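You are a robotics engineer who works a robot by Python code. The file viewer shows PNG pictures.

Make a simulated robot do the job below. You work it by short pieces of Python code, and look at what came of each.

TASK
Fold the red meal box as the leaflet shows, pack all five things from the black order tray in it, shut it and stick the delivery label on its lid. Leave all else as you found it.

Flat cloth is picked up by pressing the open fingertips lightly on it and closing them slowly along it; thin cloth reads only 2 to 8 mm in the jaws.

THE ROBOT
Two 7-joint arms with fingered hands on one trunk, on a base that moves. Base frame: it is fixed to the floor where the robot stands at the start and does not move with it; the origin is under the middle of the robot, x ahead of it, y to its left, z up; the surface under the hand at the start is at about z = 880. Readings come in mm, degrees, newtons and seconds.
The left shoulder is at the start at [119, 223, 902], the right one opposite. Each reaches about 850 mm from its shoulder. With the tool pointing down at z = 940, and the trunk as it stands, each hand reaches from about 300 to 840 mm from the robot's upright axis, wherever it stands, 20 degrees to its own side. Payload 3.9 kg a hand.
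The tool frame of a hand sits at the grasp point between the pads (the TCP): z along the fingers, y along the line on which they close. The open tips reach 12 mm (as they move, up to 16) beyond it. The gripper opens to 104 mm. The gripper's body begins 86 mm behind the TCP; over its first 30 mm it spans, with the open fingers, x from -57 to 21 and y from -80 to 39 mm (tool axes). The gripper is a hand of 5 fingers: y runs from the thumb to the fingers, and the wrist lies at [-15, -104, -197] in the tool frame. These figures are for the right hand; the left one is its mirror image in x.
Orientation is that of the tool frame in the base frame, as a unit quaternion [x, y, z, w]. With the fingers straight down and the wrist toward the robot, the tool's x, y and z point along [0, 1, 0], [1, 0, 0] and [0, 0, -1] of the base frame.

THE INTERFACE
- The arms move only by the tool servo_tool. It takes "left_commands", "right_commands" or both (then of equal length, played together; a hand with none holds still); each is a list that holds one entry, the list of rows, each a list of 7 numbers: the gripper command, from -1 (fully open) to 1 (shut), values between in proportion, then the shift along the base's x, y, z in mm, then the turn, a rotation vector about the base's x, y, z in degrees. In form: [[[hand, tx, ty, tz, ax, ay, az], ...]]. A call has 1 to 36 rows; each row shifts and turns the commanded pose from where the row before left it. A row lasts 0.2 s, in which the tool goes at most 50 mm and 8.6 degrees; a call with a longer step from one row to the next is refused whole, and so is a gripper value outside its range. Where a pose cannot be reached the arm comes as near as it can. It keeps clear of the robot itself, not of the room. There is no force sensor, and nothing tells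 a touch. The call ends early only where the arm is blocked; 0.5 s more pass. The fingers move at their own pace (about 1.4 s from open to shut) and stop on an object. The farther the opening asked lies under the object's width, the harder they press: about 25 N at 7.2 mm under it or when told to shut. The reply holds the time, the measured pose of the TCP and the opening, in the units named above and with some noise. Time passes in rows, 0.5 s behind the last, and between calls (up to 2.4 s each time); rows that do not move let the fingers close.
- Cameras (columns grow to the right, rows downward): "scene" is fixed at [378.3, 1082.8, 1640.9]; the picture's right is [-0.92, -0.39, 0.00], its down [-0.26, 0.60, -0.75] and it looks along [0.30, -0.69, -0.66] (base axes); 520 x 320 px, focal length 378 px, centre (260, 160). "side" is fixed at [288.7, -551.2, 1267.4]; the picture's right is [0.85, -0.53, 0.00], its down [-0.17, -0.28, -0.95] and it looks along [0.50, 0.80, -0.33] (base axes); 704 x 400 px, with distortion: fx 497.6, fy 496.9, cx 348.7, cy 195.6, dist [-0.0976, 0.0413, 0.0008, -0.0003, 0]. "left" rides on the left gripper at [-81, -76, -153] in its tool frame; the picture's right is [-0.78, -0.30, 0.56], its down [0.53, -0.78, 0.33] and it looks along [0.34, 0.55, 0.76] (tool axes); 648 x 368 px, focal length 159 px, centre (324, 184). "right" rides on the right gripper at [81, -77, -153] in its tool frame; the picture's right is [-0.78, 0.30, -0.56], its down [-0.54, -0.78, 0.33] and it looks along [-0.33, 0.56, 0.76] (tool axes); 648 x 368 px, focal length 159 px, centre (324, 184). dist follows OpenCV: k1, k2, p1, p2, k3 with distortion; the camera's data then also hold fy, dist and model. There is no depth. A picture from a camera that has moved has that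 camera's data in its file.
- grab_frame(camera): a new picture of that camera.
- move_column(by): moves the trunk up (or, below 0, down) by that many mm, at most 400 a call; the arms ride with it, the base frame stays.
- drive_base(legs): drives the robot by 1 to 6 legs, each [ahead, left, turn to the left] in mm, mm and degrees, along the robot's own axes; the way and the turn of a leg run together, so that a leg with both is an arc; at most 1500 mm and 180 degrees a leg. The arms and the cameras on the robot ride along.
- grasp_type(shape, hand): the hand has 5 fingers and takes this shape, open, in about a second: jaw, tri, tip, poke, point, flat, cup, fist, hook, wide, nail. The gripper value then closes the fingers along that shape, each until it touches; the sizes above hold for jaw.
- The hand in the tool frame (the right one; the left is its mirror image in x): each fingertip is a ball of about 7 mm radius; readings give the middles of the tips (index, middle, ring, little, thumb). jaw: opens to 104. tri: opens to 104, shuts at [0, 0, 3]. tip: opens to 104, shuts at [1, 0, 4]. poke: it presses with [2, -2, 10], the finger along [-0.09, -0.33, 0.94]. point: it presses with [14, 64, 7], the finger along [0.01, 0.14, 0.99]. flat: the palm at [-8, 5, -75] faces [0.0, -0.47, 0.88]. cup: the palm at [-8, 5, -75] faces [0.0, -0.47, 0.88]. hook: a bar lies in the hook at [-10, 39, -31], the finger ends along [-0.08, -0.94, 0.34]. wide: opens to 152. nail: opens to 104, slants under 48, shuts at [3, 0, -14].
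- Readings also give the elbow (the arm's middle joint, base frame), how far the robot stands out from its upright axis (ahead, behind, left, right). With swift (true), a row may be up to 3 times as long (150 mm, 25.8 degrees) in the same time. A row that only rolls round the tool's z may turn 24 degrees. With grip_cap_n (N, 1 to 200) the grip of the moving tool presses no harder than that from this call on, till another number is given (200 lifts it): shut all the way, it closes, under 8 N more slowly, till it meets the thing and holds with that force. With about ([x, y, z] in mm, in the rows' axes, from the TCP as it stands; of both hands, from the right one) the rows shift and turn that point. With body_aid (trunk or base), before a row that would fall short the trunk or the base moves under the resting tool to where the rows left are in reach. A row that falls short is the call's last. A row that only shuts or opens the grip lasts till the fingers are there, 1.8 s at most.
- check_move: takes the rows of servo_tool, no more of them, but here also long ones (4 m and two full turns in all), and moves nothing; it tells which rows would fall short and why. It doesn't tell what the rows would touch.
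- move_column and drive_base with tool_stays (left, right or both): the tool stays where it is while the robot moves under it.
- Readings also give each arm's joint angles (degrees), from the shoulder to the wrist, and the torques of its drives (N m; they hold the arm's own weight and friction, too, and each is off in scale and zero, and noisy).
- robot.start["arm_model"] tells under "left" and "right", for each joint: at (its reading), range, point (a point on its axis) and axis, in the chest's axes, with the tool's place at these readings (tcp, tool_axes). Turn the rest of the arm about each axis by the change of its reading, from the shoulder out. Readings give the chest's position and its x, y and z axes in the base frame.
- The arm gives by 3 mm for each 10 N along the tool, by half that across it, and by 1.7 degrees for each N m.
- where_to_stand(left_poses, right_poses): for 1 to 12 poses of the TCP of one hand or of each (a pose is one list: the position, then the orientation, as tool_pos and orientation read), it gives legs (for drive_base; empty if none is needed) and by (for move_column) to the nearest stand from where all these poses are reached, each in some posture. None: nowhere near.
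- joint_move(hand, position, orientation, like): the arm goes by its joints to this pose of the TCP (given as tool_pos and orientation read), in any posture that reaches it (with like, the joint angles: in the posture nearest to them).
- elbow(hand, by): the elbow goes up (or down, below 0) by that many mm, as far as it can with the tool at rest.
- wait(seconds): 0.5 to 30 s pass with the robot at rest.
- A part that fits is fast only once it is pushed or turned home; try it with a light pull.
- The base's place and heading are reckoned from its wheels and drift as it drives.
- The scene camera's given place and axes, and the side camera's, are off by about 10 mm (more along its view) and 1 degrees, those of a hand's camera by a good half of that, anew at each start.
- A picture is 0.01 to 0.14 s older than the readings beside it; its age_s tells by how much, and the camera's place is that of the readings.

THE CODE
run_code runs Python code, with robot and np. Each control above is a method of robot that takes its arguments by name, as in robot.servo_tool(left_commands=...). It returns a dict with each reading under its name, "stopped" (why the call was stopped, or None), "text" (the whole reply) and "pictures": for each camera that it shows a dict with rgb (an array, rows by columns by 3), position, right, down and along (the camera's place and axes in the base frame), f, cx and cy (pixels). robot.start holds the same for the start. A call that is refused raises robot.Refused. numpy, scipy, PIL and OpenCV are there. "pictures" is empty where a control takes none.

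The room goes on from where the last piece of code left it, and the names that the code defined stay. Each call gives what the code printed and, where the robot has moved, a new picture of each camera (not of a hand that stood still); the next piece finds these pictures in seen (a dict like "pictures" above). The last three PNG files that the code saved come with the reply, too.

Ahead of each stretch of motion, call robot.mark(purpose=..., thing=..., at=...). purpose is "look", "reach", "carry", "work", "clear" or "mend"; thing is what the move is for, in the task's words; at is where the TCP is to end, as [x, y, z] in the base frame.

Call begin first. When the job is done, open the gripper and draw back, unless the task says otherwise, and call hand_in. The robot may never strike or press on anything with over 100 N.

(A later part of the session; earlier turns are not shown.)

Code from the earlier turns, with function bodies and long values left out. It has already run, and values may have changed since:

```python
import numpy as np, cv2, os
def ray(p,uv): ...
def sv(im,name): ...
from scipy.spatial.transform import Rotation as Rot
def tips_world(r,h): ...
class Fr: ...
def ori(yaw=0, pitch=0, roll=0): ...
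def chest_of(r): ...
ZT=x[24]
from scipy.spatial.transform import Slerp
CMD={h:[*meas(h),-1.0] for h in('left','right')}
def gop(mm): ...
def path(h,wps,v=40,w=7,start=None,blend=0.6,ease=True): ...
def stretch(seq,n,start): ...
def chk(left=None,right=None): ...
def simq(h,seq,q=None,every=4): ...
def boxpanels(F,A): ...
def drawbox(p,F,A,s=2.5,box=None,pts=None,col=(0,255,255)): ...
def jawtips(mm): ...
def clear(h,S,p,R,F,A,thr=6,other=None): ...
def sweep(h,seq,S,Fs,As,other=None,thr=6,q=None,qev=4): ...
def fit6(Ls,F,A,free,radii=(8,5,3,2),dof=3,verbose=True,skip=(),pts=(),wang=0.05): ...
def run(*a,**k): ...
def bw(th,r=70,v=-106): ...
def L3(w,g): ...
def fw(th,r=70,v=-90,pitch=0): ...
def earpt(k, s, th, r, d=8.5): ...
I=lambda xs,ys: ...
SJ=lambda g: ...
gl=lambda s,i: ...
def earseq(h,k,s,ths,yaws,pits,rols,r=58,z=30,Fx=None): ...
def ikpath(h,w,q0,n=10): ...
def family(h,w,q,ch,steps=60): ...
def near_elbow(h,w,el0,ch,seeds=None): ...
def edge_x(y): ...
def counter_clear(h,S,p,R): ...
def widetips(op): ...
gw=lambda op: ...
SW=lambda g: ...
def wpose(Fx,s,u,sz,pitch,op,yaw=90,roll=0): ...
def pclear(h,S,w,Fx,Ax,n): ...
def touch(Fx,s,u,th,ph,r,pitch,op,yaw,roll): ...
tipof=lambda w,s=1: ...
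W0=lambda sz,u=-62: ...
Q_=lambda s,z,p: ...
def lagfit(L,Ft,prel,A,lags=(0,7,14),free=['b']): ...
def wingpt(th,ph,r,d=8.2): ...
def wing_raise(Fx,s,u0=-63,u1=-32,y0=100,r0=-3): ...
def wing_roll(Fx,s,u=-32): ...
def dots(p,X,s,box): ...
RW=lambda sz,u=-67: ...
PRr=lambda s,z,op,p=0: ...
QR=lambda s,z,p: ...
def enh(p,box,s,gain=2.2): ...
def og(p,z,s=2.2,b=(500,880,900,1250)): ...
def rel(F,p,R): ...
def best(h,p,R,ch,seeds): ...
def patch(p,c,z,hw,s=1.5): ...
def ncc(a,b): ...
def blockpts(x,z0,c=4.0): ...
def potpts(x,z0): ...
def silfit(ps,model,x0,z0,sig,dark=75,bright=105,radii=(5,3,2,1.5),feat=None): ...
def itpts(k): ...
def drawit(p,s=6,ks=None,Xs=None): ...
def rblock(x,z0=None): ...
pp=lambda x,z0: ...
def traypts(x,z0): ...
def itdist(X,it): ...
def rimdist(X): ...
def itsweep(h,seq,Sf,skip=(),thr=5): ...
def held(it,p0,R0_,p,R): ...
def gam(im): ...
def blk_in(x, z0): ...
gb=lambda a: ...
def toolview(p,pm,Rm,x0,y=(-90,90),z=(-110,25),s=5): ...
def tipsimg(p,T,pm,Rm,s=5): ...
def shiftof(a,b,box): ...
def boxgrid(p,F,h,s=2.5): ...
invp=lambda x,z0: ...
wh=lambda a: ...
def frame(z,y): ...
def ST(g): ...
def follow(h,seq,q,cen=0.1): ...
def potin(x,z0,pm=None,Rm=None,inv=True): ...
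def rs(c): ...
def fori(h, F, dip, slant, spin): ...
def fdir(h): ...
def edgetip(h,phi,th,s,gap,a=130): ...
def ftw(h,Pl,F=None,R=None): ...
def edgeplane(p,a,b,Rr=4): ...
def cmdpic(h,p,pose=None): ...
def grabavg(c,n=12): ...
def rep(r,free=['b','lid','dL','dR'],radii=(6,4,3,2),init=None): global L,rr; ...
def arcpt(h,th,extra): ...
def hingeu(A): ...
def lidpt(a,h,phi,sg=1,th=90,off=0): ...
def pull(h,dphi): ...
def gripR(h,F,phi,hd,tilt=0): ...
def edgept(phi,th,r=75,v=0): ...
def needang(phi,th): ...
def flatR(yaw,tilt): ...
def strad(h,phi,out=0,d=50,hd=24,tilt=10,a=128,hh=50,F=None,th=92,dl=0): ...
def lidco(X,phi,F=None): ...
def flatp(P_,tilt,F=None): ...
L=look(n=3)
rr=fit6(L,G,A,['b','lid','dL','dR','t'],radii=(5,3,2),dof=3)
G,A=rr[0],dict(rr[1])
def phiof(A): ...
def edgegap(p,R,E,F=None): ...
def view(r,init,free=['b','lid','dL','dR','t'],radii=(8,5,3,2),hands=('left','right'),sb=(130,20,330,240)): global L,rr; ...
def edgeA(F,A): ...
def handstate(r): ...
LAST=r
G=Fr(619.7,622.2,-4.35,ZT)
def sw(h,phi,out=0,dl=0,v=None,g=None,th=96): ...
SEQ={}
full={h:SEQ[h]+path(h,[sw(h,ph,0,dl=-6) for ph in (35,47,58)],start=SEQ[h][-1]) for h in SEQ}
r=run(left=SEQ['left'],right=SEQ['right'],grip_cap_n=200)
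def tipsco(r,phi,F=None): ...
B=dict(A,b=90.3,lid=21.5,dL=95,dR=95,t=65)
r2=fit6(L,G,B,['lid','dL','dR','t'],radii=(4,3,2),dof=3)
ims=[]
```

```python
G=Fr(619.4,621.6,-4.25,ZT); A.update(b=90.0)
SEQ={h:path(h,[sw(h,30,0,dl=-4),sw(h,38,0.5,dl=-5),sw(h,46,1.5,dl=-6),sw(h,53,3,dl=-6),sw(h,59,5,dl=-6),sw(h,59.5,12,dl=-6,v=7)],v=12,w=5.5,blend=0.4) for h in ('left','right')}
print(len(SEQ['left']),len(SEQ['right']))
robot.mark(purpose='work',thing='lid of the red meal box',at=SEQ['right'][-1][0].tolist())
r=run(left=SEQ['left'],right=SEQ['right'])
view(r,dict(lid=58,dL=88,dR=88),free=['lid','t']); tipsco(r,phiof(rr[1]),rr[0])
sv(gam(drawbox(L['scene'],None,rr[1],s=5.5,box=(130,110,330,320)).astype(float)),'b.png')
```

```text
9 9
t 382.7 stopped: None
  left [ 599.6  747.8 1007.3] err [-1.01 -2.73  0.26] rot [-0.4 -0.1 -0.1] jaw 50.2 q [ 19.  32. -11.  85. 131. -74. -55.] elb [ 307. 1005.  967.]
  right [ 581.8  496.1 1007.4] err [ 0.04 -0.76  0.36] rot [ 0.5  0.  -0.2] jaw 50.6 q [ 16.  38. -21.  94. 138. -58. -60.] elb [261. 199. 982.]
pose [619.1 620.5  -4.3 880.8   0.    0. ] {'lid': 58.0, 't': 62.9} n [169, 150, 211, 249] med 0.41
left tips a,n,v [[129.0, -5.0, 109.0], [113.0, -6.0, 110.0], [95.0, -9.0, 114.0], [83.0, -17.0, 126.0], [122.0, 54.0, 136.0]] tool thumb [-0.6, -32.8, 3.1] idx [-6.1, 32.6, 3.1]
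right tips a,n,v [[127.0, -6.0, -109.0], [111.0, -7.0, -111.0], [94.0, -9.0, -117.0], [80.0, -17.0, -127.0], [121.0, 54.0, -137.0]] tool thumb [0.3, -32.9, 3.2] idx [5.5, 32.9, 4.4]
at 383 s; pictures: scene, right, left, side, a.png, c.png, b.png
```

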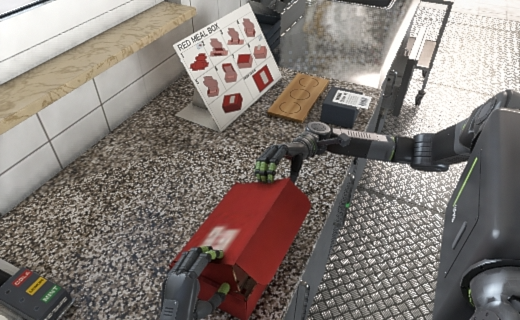

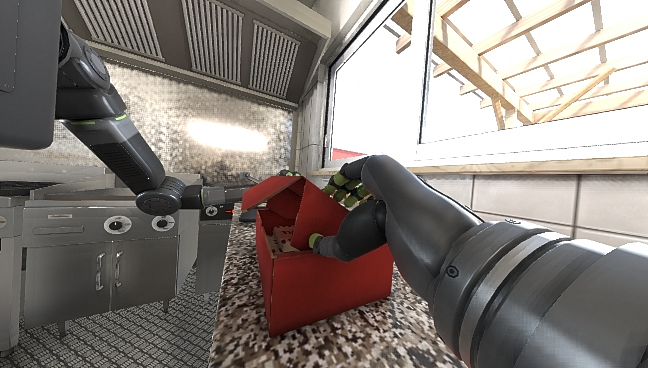

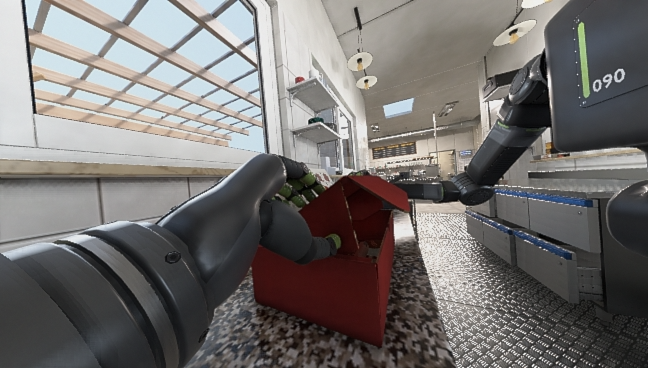

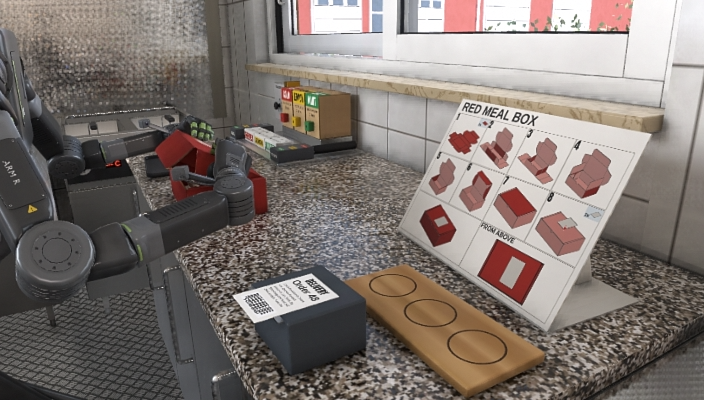

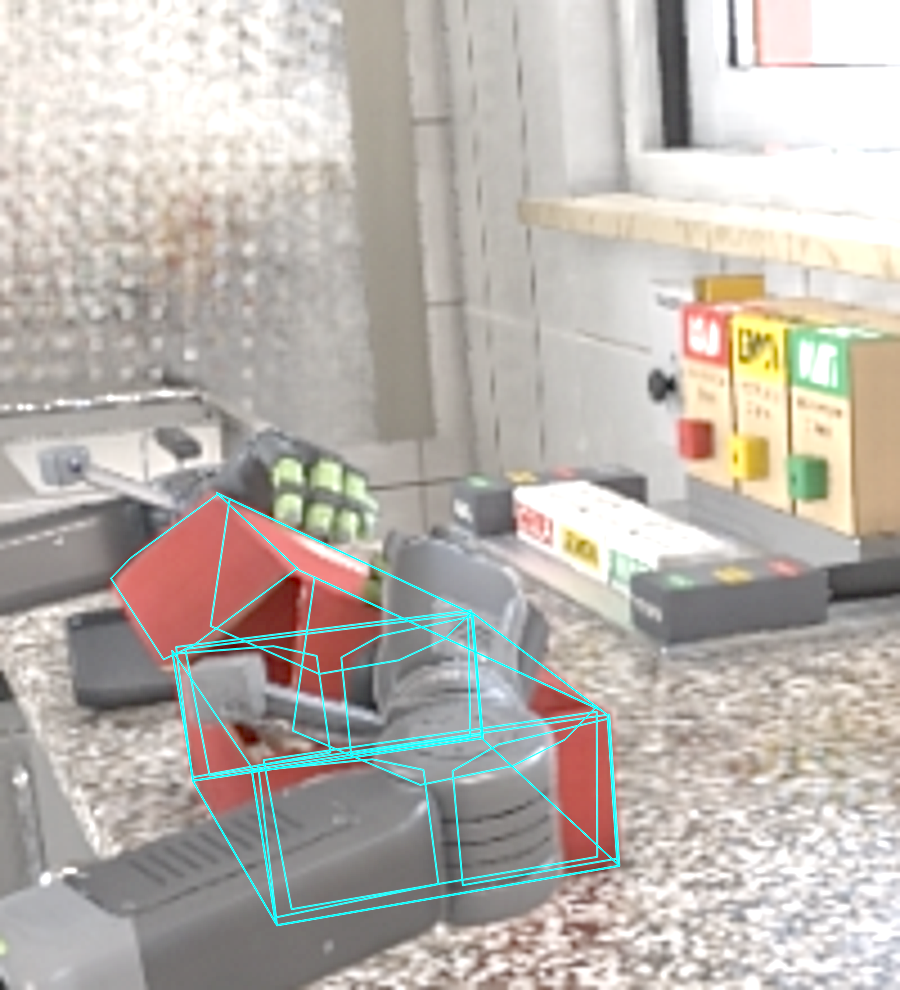

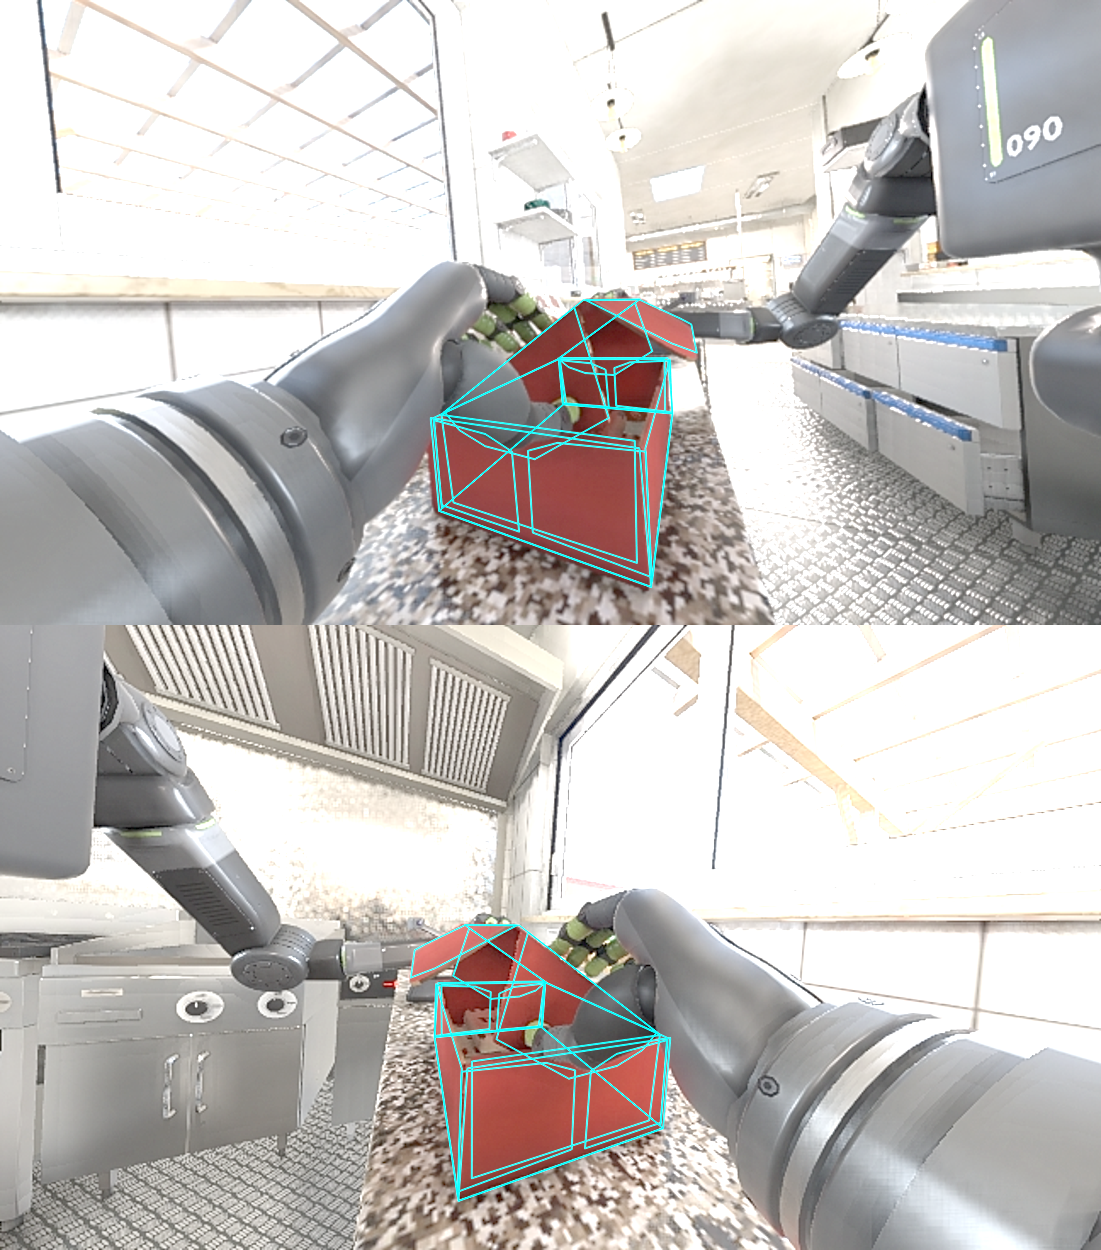

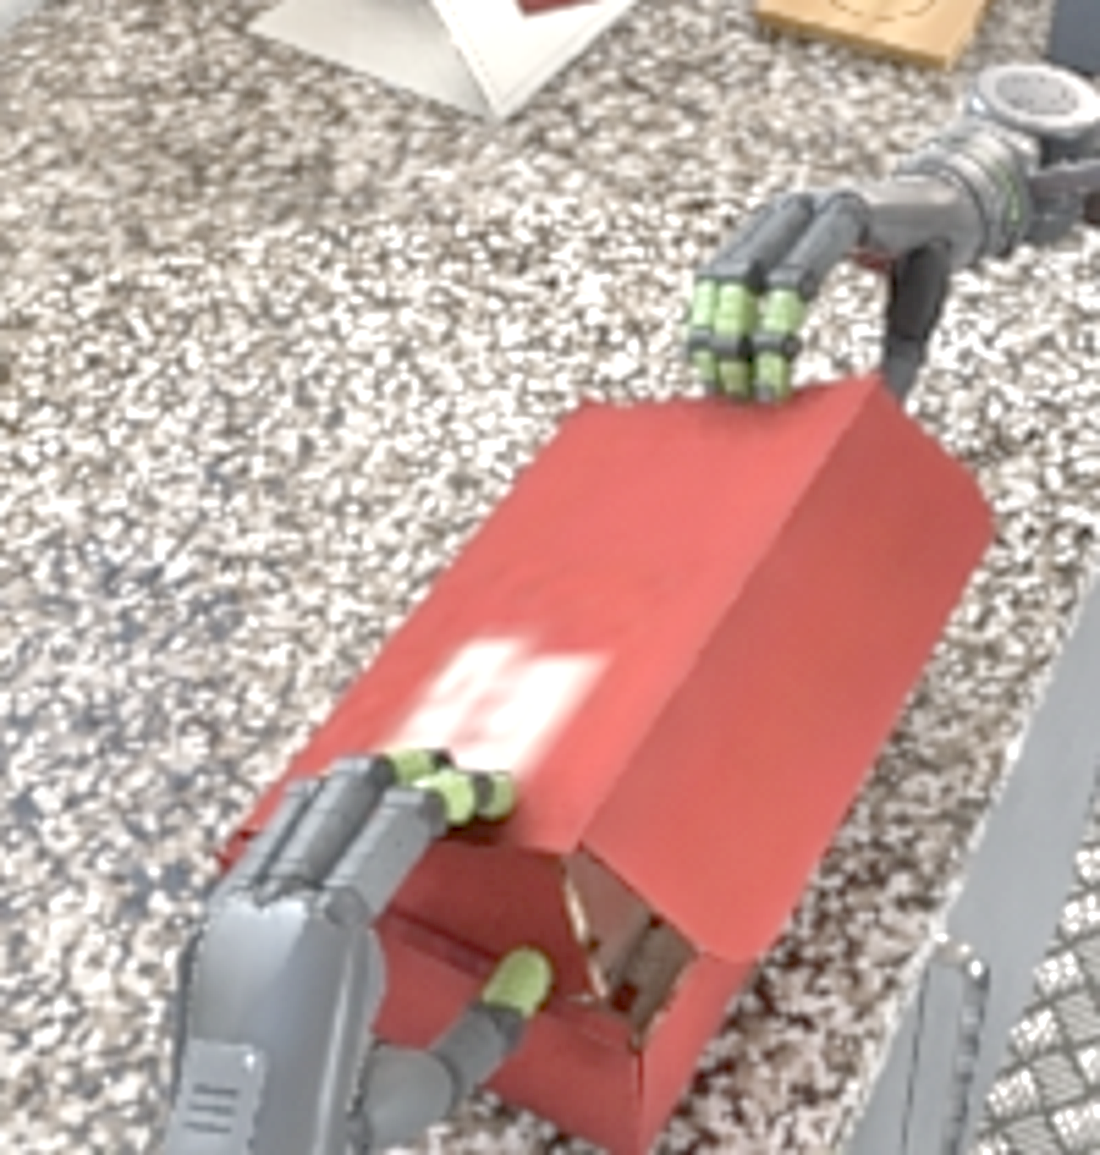

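```python
G=Fr(619.2,621.0,-4.28,ZT); A.update(b=90.0,lid=58.0,t=63,dL=88,dR=88)
def lidw(a,n,v,phi,F=None):
    F=F or G; f=np.radians(phi); return F.w([hingeu(A)-a*np.sin(f)-n*np.cos(f),v,81.1+a*np.cos(f)-n*np.sin(f)])
def front(phi,a,n,v,al,psi=20,d=50,F=None,vel=None):
    F=F or G; R=F.R@Rot.from_euler('y',-(phi-90),degrees=True).as_matrix()@ori(psi,90-al)
    w=(lidw(a,n,v,phi,F)-R@jawtips(d)[0],R,gop(d)); return w+(vel,) if vel else w
def back(u,v,z,phi,d=80,hd=24,tilt=15,vel=None):
    R=gripR('left',G,phi,hd,tilt); w=(G.w([u,v,z])-R@(jawtips(d)[0]*[-1,1,1]),R,gop(d)); return w+(vel,) if vel else w
ch=chest_of(LAST)
for psi in (0,15,30):
    e0=front(58,160,-7.5,72,46,psi)
    mid=front(58,165,-48,-80,30,psi); mid=(mid[0]+G.R@[-25,-25,0],Slerp([0,1],Rot.from_matrix([CMD['right'][1],e0[1]]))(0.55).as_matrix(),mid[2])
    wr=[(CMD['right'][0]+G.R@[0,-22,18],None,None),mid,front(58,168,-24,60,46,psi),e0]
    sr=path('right',wr,v=42,w=8.2); s2=path('right',[front(58,132,-7.5,72,29,psi),front(71,132,-7.5,72,29,psi),front(90,135,-7.5,72,50,psi)],start=sr[-1])
    print('psi',psi,len(sr)); q=sweep('right',sr,SJ,G,A,thr=5,qev=5); q=simq('right',s2,q,every=4)
    print(lidco(jawtips(50)@e0[1].T+e0[0],58).round(0).tolist())
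```

```text
psi 0 13
0 [ 580.  484. 1019.] [ 14.  31. -10.  95. 128. -65. -52.]   
5 [ 538.  509. 1068.] [ 12.  48. -14. 140.  57. -48.  30.]   
6 [ 531.  519. 1076.] [ 21.  44. -20. 142.  47. -62.  41.] SHORT 13  
7 [ 532.  546. 1076.] [ 34.  35. -33. 142.  34. -79.  52.] SHORT 21  
8 [ 536.  580. 1074.] [ 47.  26. -49. 142.  23. -97.  64.] SHORT 10  
10 [ 545.  647. 1070.] [  83.   13.  -83.  129.   36. -109.  101.]   
12 [ 548.  693. 1050.] [  96.   -0.  -95.  115.   49. -105.  114.]  idx-lid:-1 mid-lid:-2 ring-lid:2 idx-t:3 mid-t:3 ring-t:4 
0 [ 552.  692. 1045.] [  97.   -1.  -98.  116.   46. -105.  116.] 0.1 0.0 elb [ 503.  409. 1261.]
4 [564. 691. 996.] [  99.  -16. -125.  114.   31. -113.  140.] 0.0 0.0 elb [ 488.  491. 1264.]
6 [550. 692. 952.] [  95.  -21. -131.  111.   31. -113.  146.] 0.3 0.1 elb [ 482.  515. 1238.]
[[160.0, -7.0, 72.0], [160.0, -7.0, 55.0], [162.0, -11.0, 39.0], [173.0, -21.0, 24.0], [207.0, 37.0, 66.0]]
psi 15 12
0 [ 580.  484. 1019.] [ 14.  31. -10.  95. 128. -65. -52.]   
5 [ 536.  508. 1071.] [ 13.  49. -14. 138.  65. -47.  24.]   
6 [ 533.  529. 1075.] [ 23.  46. -23. 142.  49. -59.  41.] SHORT 2  
7 [ 537.  565. 1074.] [ 36.  37. -37. 142.  36. -75.  53.] SHORT 7  
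8 [ 541.  602. 1071.] [ 48.  28. -51. 141.  26. -90.  64.]   
10 [ 549.  673. 1061.] [  68.   10.  -72.  126.   25. -107.   83.]   
11 [ 549.  686. 1049.] [  71.   10.  -77.  124.   26. -104.   88.]  idx-lid:-1 mid-lid:-2 ring-lid:2 idx-t:3 thumb-t:4 
0 [ 554.  686. 1044.] [  72.   11.  -81.  125.   23. -103.   91.] 0.1 0.0 elb [ 486.  343. 1129.]
4 [566. 686. 996.] [ 35.  11. -78. 123. -35. -88.  70.] 0.0 0.0 elb [365. 348. 963.]
6 [552. 686. 952.] [ 17.   8. -69. 120. -46. -75.  57.] 0.1 0.0 elb [275. 365. 915.]
[[160.0, -7.0, 72.0], [155.0, -7.0, 56.0], [153.0, -11.0, 39.0], [160.0, -21.0, 22.0], [204.0, 37.0, 54.0]]
psi 30 11
0 [ 580.  484. 1018.] [ 14.  31. -10.  95. 128. -65. -52.]   
5 [ 535.  522. 1073.] [ 18.  48. -18. 136.  67. -48.  24.]   
10 [ 552.  680. 1046.] [ 59.  19. -67. 129.  25. -87.  73.]  idx-lid:-1 mid-lid:-2 ring-lid:2 idx-t:3 thumb-t:-2 
0 [ 557.  681. 1042.] [ 58.  20. -69. 129.  20. -85.  74.] 0.0 0.0 elb [ 443.  292. 1065.]
4 [567. 682. 989.] [ 26.  20. -68. 126. -30. -61.  66.] 0.0 0.0 elb [316. 296. 947.]
6 [555. 679. 952.] [ 20.  18. -65. 124. -30. -60.  52.] 0.0 0.0 elb [287. 306. 931.]
[[160.0, -7.0, 72.0], [151.0, -7.0, 57.0], [145.0, -11.0, 42.0], [147.0, -21.0, 24.0], [198.0, 37.0, 43.0]]
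at 383 s; pictures: none, as the robot has not moved
```

```python
e0=front(58,160,-8,90,54,30); print(lidco(jawtips(50)@e0[1].T+e0[0],58).round(0).tolist())
mid=front(58,160,-52,-75,30,30); mid=(mid[0]+G.R@[-12,-25,0],Slerp([0,1],Rot.from_matrix([CMD['right'][1],e0[1]]))(0.55).as_matrix(),mid[2])
wr=[(CMD['right'][0]+G.R@[0,-22,18],None,None),mid,front(58,168,-26,66,54,30),e0+(16,)]
sr=path('right',wr,v=40,w=8.2)
oth=('left',SJ(gop(50)),CMD['left'][0],CMD['left'][1])
q=sweep('right',sr,SJ,G,A,other=oth,thr=14,qev=3)
print('left')
wl=[(CMD['left'][0]+G.R@[6,14,12],None,gop(60),20),back(45,112,165,38,d=75),back(118,106,105,12),back(108,103,68,3),back(96,103,66,3,vel=10)]
sl=path('left',wl,v=38,w=8)
q=sweep('left',sl,SJ,G,A,other=('right',SJ(gop(50)),e0[0],e0[1]),thr=10,qev=3)
print(np.array([G.l(x) for x in (jawtips(80)*[-1,1,1])@sl[-1][1].T+sl[-1][0]]).round(0))
```

```text
[[160.0, -8.0, 90.0], [151.0, -8.0, 75.0], [144.0, -11.0, 60.0], [145.0, -24.0, 43.0], [203.0, 29.0, 58.0]]
0 [ 580.  484. 1019.] [ 14.  31. -10.  95. 128. -65. -52.]  idx-lid:6 mid-lid:7 ring-lid:11 idx-dR:6 mid-dR:7 ring-dR:11 
3 [ 562.  498. 1058.] [ 14.  41. -10. 120.  96. -52. -11.]   
4 [ 556.  508. 1070.]   thumb-t:10 
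5 [ 553.  532. 1075.]   thumb-t:11 
6 [ 553.  571. 1074.] [ 41.  42. -38. 134.  54. -64.  45.]   
9 [ 554.  677. 1066.] [ 71.  20. -69. 124.  43. -85.  75.]  idx-lid:13 mid-lid:13 idx-t:13 
10 [ 554.  691. 1056.]   idx-lid:4 mid-lid:4 ring-lid:7 idx-t:6 mid-t:11 thumb-t:10 HANDS idx/idx:29 
11 [ 554.  697. 1051.] [ 75.  18. -76. 122.  41. -81.  80.]  idx-lid:-1 mid-lid:-1 ring-lid:3 idx-t:3 mid-t:11 thumb-t:6 HANDS idx/idx:23 
left
0 [ 604.  757. 1013.] [ 19.  28.  -5.  84. 126. -79. -51.]  idx-lid:4 mid-lid:5 ring-lid:9 idx-dL:5 mid-dL:6 ring-dL:9 HANDS idx/idx:26 
3 [ 643.  755. 1017.] [ 23.  26.  -3.  84. 112. -75. -31.]   
6 [692. 747. 984.] [ 34.  24. -10.  66. 107. -78. -17.]  thumb-sL:6 
7 [702. 744. 968.]   thumb-ebL:6 thumb-sL:3 
8 [697. 743. 949.]   thumb-ebL:4 thumb-sL:1 thumb-iL:9 
9 [688. 743. 940.] [ 35.  23. -12.  59. 104. -80.  -9.]  idx-b:5 mid-b:7 thumb-ebL:3 thumb-sL:0 thumb-iL:8 
10 [684. 743. 940.] [ 34.  23. -12.  60. 104. -80.  -8.]  idx-b:0 mid-b:3 ring-b:8 idx-lid:9 thumb-ebL:3 thumb-sL:0 thumb-iL:8 
[[ 96. 103.  66.]
 [ 98. 106.  49.]
 [103. 113.  35.]
 [111. 133.  25.]
 [ 11. 144.  56.]]
at 383 s; pictures: none, as the robot has not moved
```

```python
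wl=[(CMD['left'][0]+G.R@[6,14,12],None,gop(60),20),back(45,113,165,38,d=78,tilt=12),back(118,108,105,12,d=88,tilt=12),back(108,105,68,3,d=88,tilt=12),back(96.5,105,66,3,d=88,tilt=12,vel=10)]
sl=path('left',wl,v=38,w=8)
q=sweep('left',sl,SJ,G,A,thr=6,qev=30)
hold=[[CMD['left'][0].copy(),CMD['left'][1].copy(),CMD['left'][2]] for _ in range(11)]
chk(hold+sl,sr)
robot.mark(purpose='reach',thing='tuck flap and back wall of the red meal box',at=sr[-1][0].tolist())
r=run(left=hold+sl,right=sr)
view(r,dict(),free=['lid','t'],sb=(130,80,330,240)); tipsco(r,phiof(rr[1]),rr[0]); print(np.array([rr[0].l(x) for x in tips_world(r,'left')]).round(0).tolist())
sv(gam(drawbox(L['scene'],None,rr[1],s=5.5,box=(130,110,330,320)).astype(float)),'b.png')
```

```text
0 [ 604.  757. 1013.] [ 19.  28.  -5.  84. 126. -79. -51.]  idx-lid:5 mid-lid:6 idx-dL:6 
8 [686. 746. 940.]   idx-b:6 thumb-sL:5 
9 [681. 746. 939.] [ 33.  22. -10.  59. 105. -82.  -9.]  idx-b:1 mid-b:3 thumb-sL:5 
21 rows: every row is in reach
left fingertips at the last pose, as now bent (base frame): [[706.0, 727.0, 946.0], [709.0, 728.0, 929.0], [713.0, 735.0, 914.0], [723.0, 747.0, 903.0], [650.0, 759.0, 937.0]]
right fingertips at the last pose, as now bent (base frame): [[583.0, 714.0, 1053.0], [589.0, 699.0, 1048.0], [594.0, 682.0, 1047.0], [602.0, 666.0, 1055.0], [523.0, 686.0, 1044.0]]
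t 387.9 stopped: None
  left [680.5 745.6 937.8] err [-0.24 -0.86 -1.5 ] rot [-0.2 -0.3 -0.2] jaw 87.7 q [ 36.  32. -31.  60. 125. -71. -13.] elb [ 382.  997. 1010.]
  right [ 553.9  697.3 1050.5] err [ 0.11  0.38 -0.72] rot [ 0.2 -0.1 -0.1] jaw 49.8 q [ 65.  16. -67. 123.  37. -88.  73.] elb [ 466.  313. 1099.]
pose [619.6 625.4  -4.3 880.8   0.    0. ] {'lid': 58.8, 't': 65.0} n [199, 206, 172, 156] med 0.47
left tips a,n,v [[-16.0, 9.0, 99.0], [-27.0, 23.0, 102.0], [-38.0, 34.0, 109.0], [-51.0, 39.0, 126.0], [58.0, 66.0, 143.0]] tool thumb [-1.1, -51.8, 3.1] idx [-6.1, 51.3, 3.2]
right tips a,n,v [[158.0, -10.0, 86.0], [151.0, -9.0, 72.0], [144.0, -13.0, 55.0], [141.0, -24.0, 40.0], [203.0, 28.0, 55.0]] tool thumb [0.3, -32.9, 3.2] idx [5.5, 32.9, 4.4]
[[96.0, 99.0, 65.0], [98.0, 102.0, 48.0], [102.0, 109.0, 32.0], [110.0, 126.0, 21.0], [3.0, 143.0, 54.0]]
at 388 s; pictures: scene, right, left, side, a.png, c.png, b.png
```

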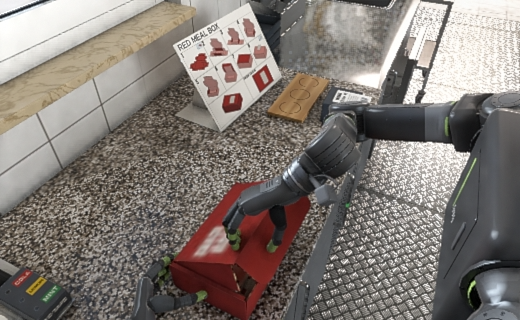

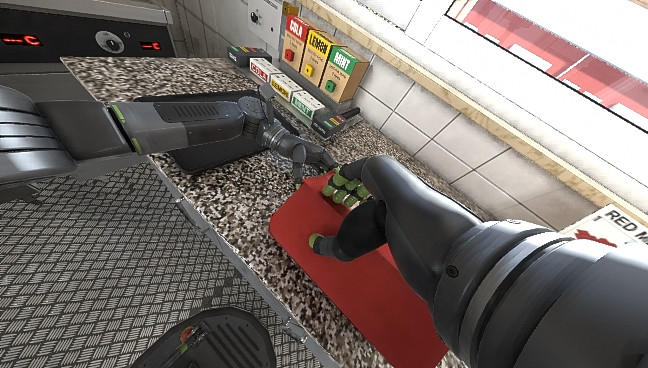

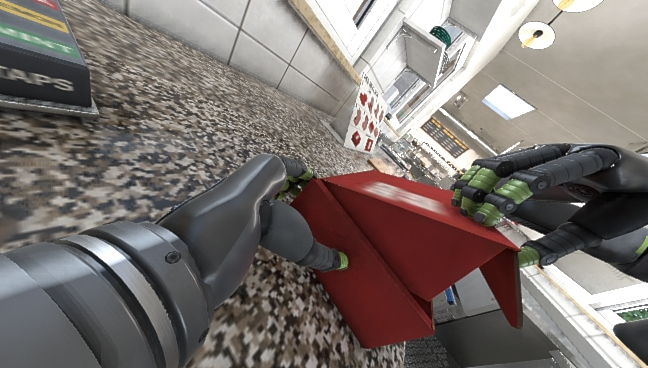

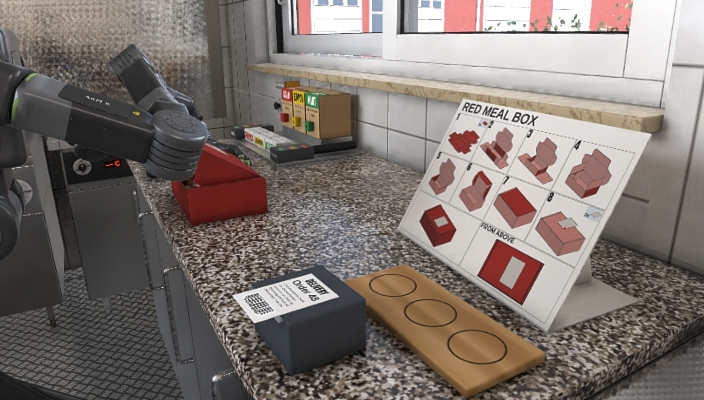

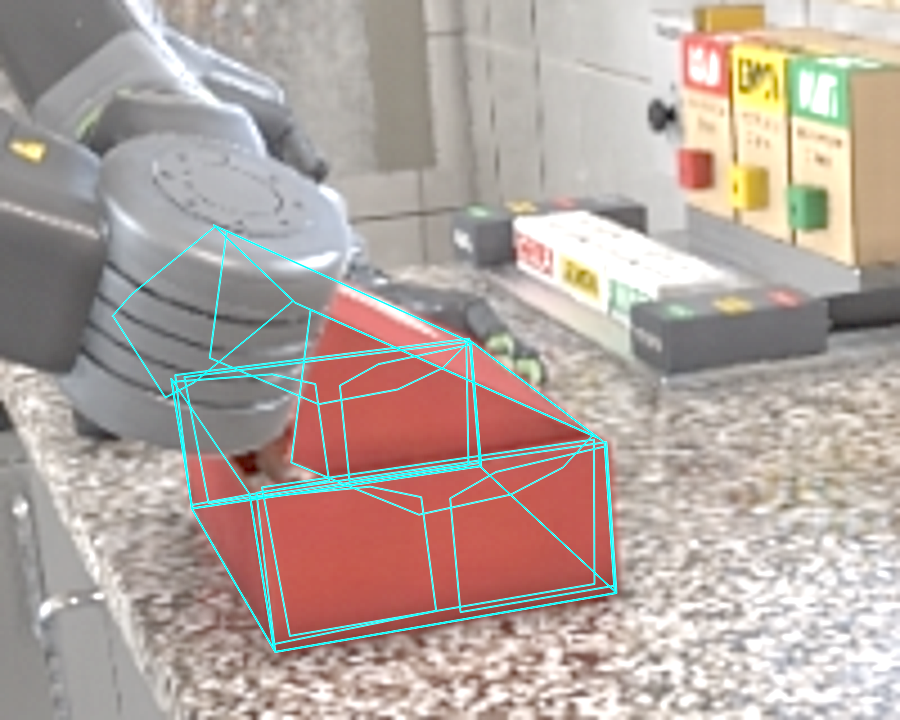

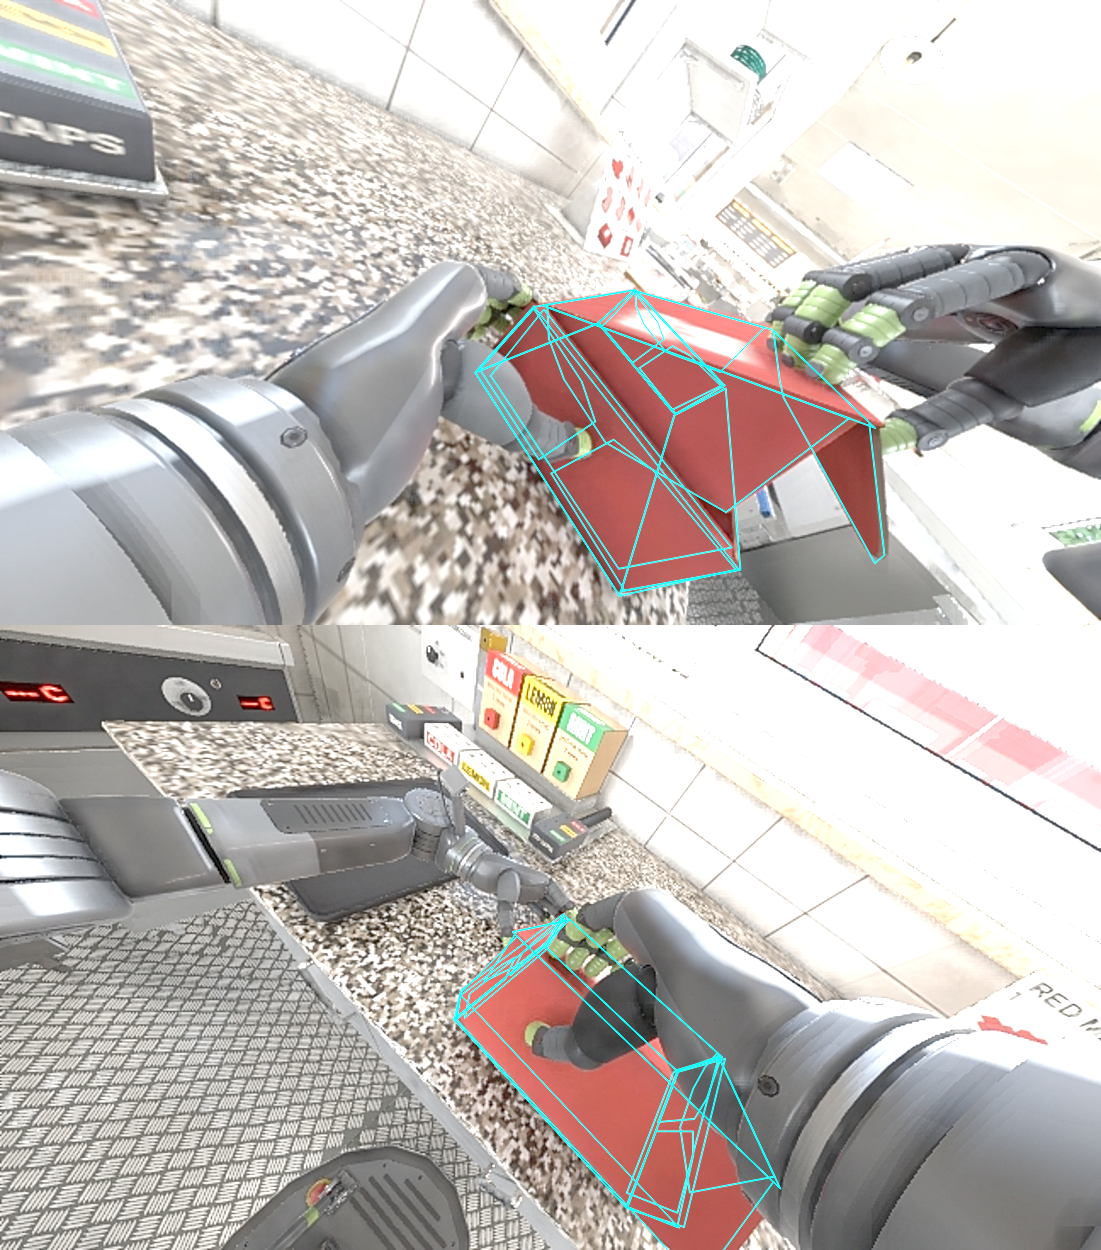

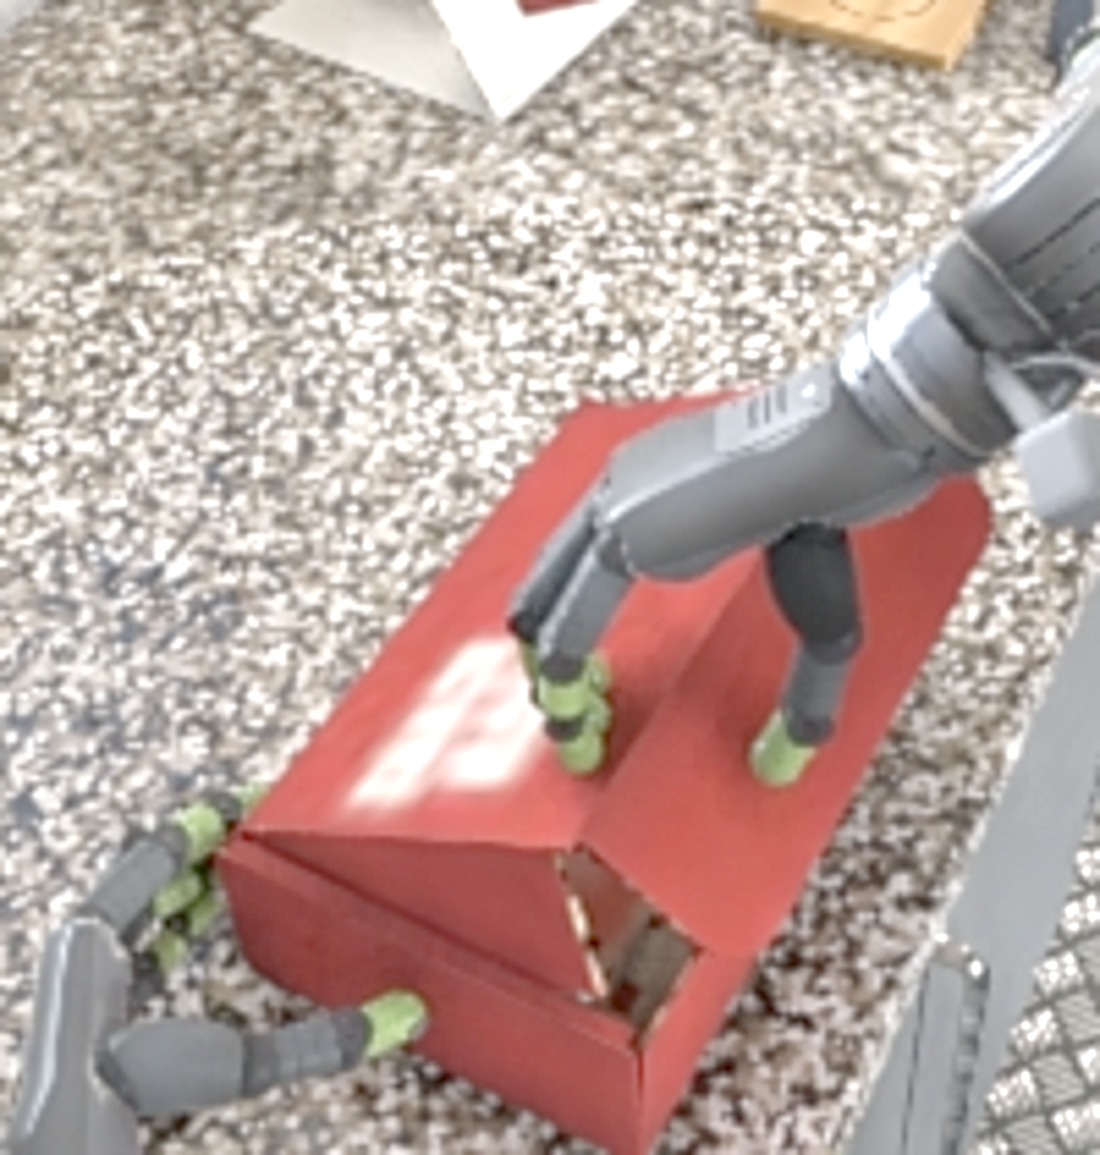

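```python
e1=front(58,141,-8.3,90,30,30); print(lidco(jawtips(50)@e1[1].T+e1[0],58).round(0).tolist())
s=path('right',[front(58,157,-8.5,92,43,30),front(58,150,-8.5,91,35,30),e1],v=5,w=4.5,blend=0.3); print(len(s))
robot.mark(purpose='work',thing='tuck flap of the red meal box',at=s[-1][0].tolist())
r=run(right=s)
def tuckview(r,init):
    view(r,init,free=['lid','t'],sb=(130,80,330,240),hands=('left',)); tipsco(r,phiof(rr[1]),rr[0]); print(np.array([rr[0].l(x) for x in tips_world(r,'left')]).round(0).tolist())
    P_=boxpanels(*rr)['t']; print('tuck tip',rr[0].l(P_[3]).round(1))
    bx=(380,200,560,368); sv(np.concatenate([gam(drawbox(L['left'],None,A,s=4.5,box=bx).astype(float)),gam(drawbox(L['left'],rr[0],rr[1],s=4.5,box=bx).astype(float))],1),'c.png')
    sv(gam(drawbox(L['scene'],None,rr[1],s=5.5,box=(130,110,330,320)).astype(float)),'b.png')
tuckview(r,dict(t=97))
```

```text
[[141.0, -8.0, 90.0], [132.0, -8.0, 75.0], [126.0, -11.0, 60.0], [131.0, -18.0, 40.0], [167.0, 47.0, 68.0]]
8
t 390.0 stopped: None
  left [680.3 745.5 938.2] err [-0.44 -0.96 -1.1 ] rot [-0.2 -0.3 -0.2] jaw 87.8 q [ 37.  32. -31.  60. 125. -71. -14.] elb [ 382.  997. 1010.]
  right [ 569.4  699.4 1029.9] err [-2.19 -0.65  1.05] rot [0.2 0.1 0.1] jaw 51.2 q [ 56.  20. -79. 128.  -2. -80.  83.] elb [ 434.  295. 1050.]
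pose [621.3 625.5  -4.8 880.8   0.    0. ] {'lid': 59.3, 't': 97.6} n [207, 199, 172, 155] med 0.4
left tips a,n,v [[-14.0, 10.0, 99.0], [-24.0, 24.0, 103.0], [-35.0, 35.0, 109.0], [-48.0, 41.0, 126.0], [61.0, 67.0, 142.0]] tool thumb [-1.1, -51.8, 3.1] idx [-5.9, 51.9, 3.7]
right tips a,n,v [[144.0, -10.0, 84.0], [136.0, -10.0, 70.0], [130.0, -12.0, 53.0], [130.0, -20.0, 36.0], [173.0, 46.0, 62.0]] tool thumb [0.6, -34.3, 3.2] idx [5.5, 32.9, 4.4]
[[94.0, 99.0, 65.0], [95.0, 103.0, 48.0], [99.0, 109.0, 33.0], [108.0, 126.0, 22.0], [0.0, 142.0, 55.0]]
tuck tip [-87.7 104.   98.5]
at 390 s; pictures: scene, right, side, a.png, c.png, b.png
```

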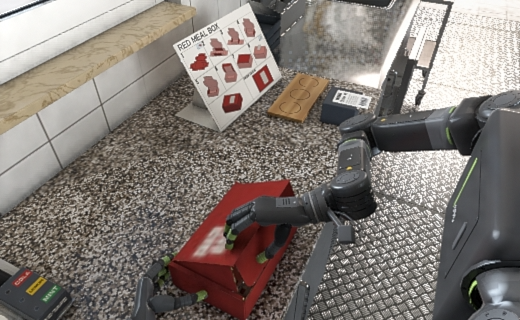

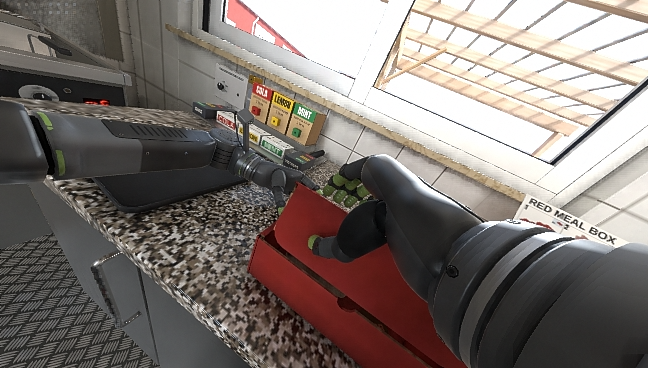

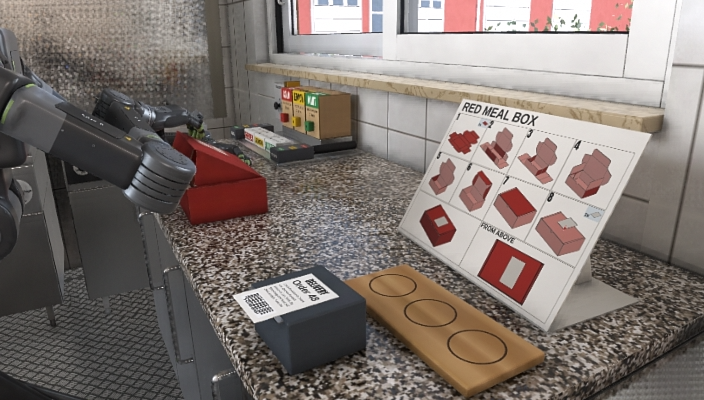

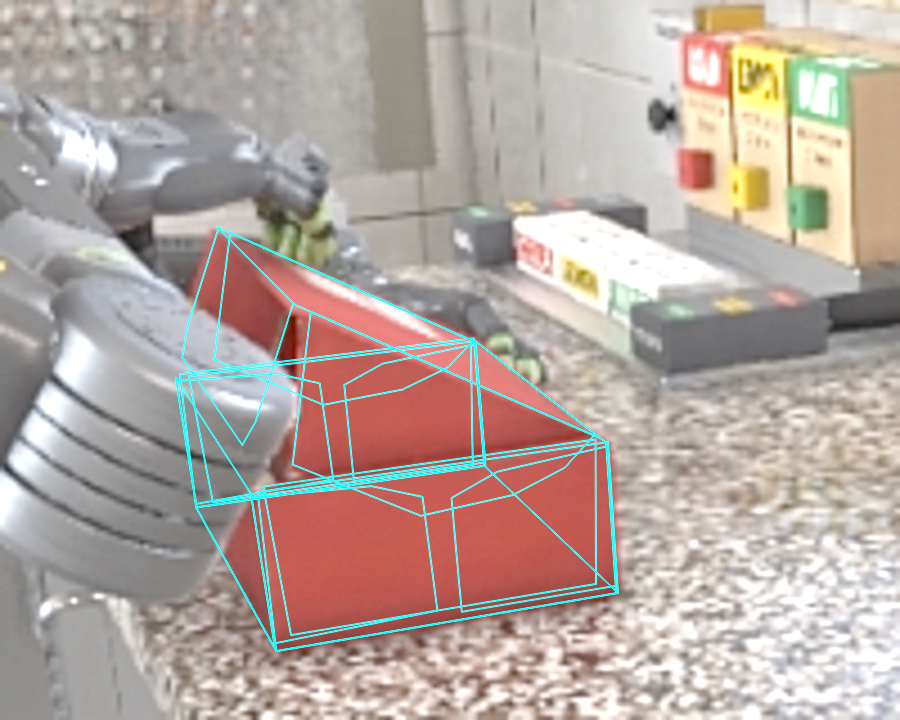

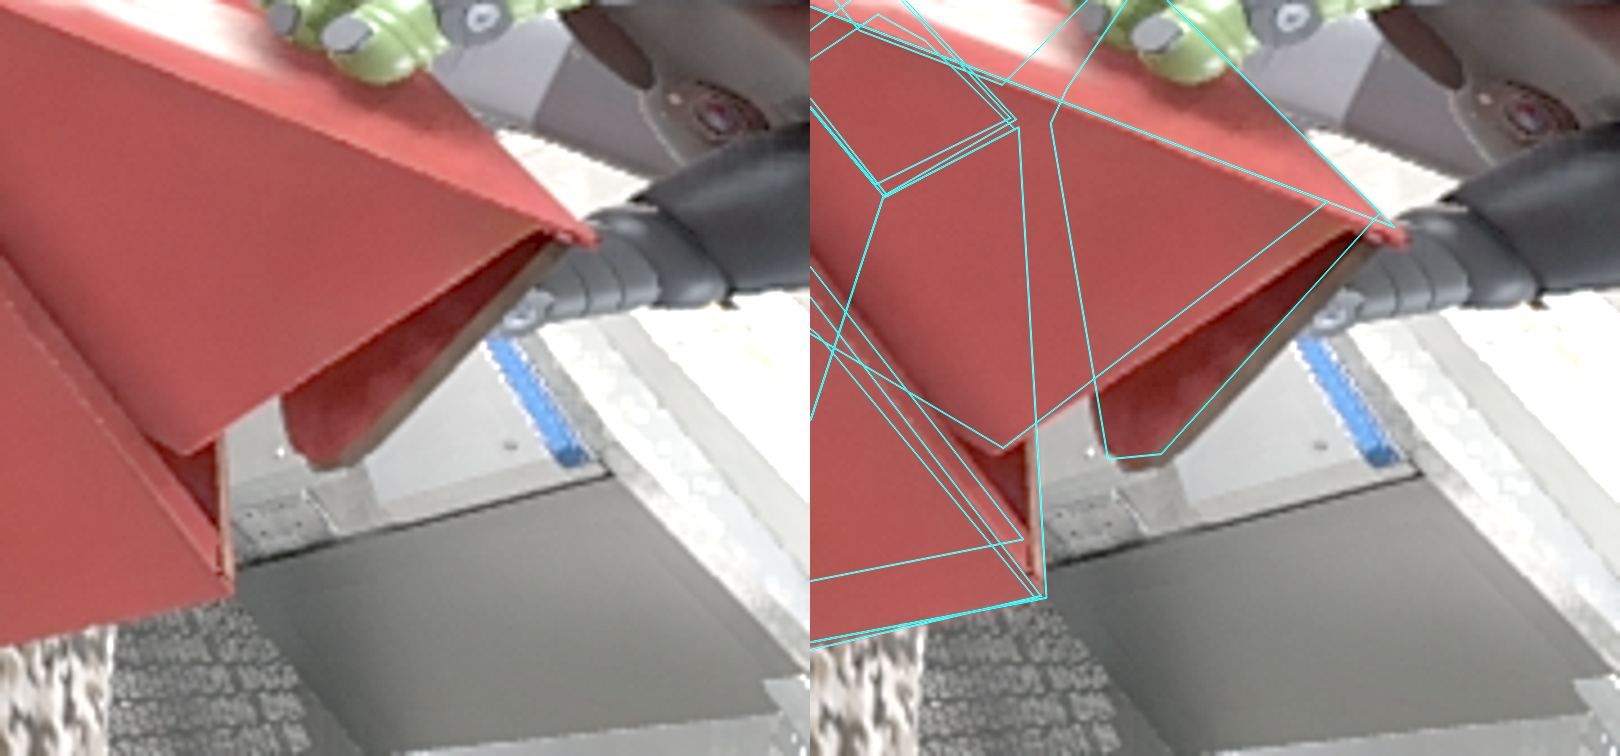

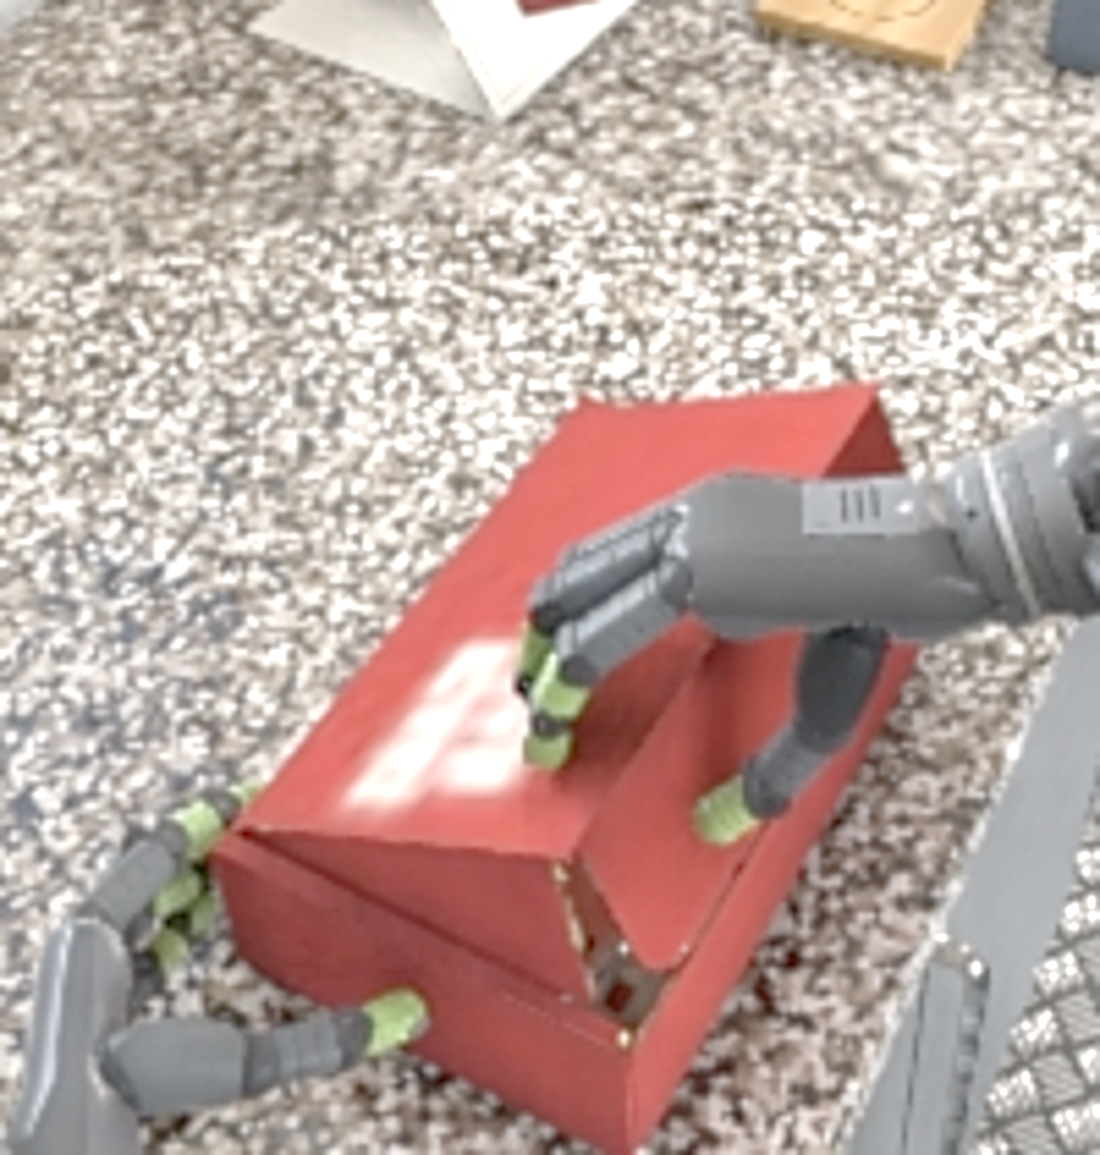

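```python
def onv(p,uv,v,F):
    d=ray(p,np.array(uv,float))[0]; o=F.l(p['position']); d=F.R.T@d; t=(v-o[1])/d[1]; return o+t*d
print('tip',onv(L['left'],(380+318/4.5,200+468/4.5),104,G).round(1),'wall top corner',onv(L['left'],(380+226/4.5,200+585/4.5),130,G).round(1),'cam',G.l(L['left']['position']).round(0))
s=path('right',[front(59,139,-8,90,30,30),front(62,138.3,-7.5,90,30,30)],v=3.5,w=4.5,blend=0.3,ease=False); print(len(s))
r=run(right=s)
tuckview(r,dict(t=100.5,lid=63))
```

```text
tip [-91.4 104.   98.5] wall top corner [-88.7 130.   77.9] cam [ 29. 284. 169.]
4
t 391.3 stopped: None
  left [680.6 745.6 938. ] err [-0.14 -0.86 -1.3 ] rot [-0.2 -0.3 -0.2] jaw 87.8 q [ 37.  32. -31.  60. 125. -71. -14.] elb [ 382.  997. 1010.]
  right [ 568.2  700.3 1016.1] err [-1.08  0.07 -0.82] rot [0.6 0.3 0.3] jaw 49.8 q [ 53.  20. -82. 128. -10. -78.  84.] elb [ 426.  290. 1040.]
pose [621.5 625.5  -4.8 880.8   0.    0. ] {'lid': 62.4, 't': 102.8} n [183, 200, 161, 143] med 0.5
left tips a,n,v [[-14.0, 11.0, 99.0], [-23.0, 25.0, 103.0], [-33.0, 37.0, 110.0], [-46.0, 43.0, 126.0], [65.0, 64.0, 142.0]] tool thumb [-1.1, -51.8, 3.1] idx [-5.9, 51.9, 3.7]
right tips a,n,v [[140.0, -6.0, 85.0], [132.0, -6.0, 71.0], [126.0, -8.0, 53.0], [126.0, -16.0, 37.0], [167.0, 49.0, 63.0]] tool thumb [-0.2, -32.4, 3.3] idx [5.5, 32.9, 4.4]
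[[94.0, 99.0, 65.0], [96.0, 103.0, 48.0], [99.0, 110.0, 33.0], [108.0, 126.0, 21.0], [0.0, 142.0, 55.0]]
tuck tip [-82. 104.  87.]
at 391 s; pictures: scene, right, side, a.png, c.png, b.png
```

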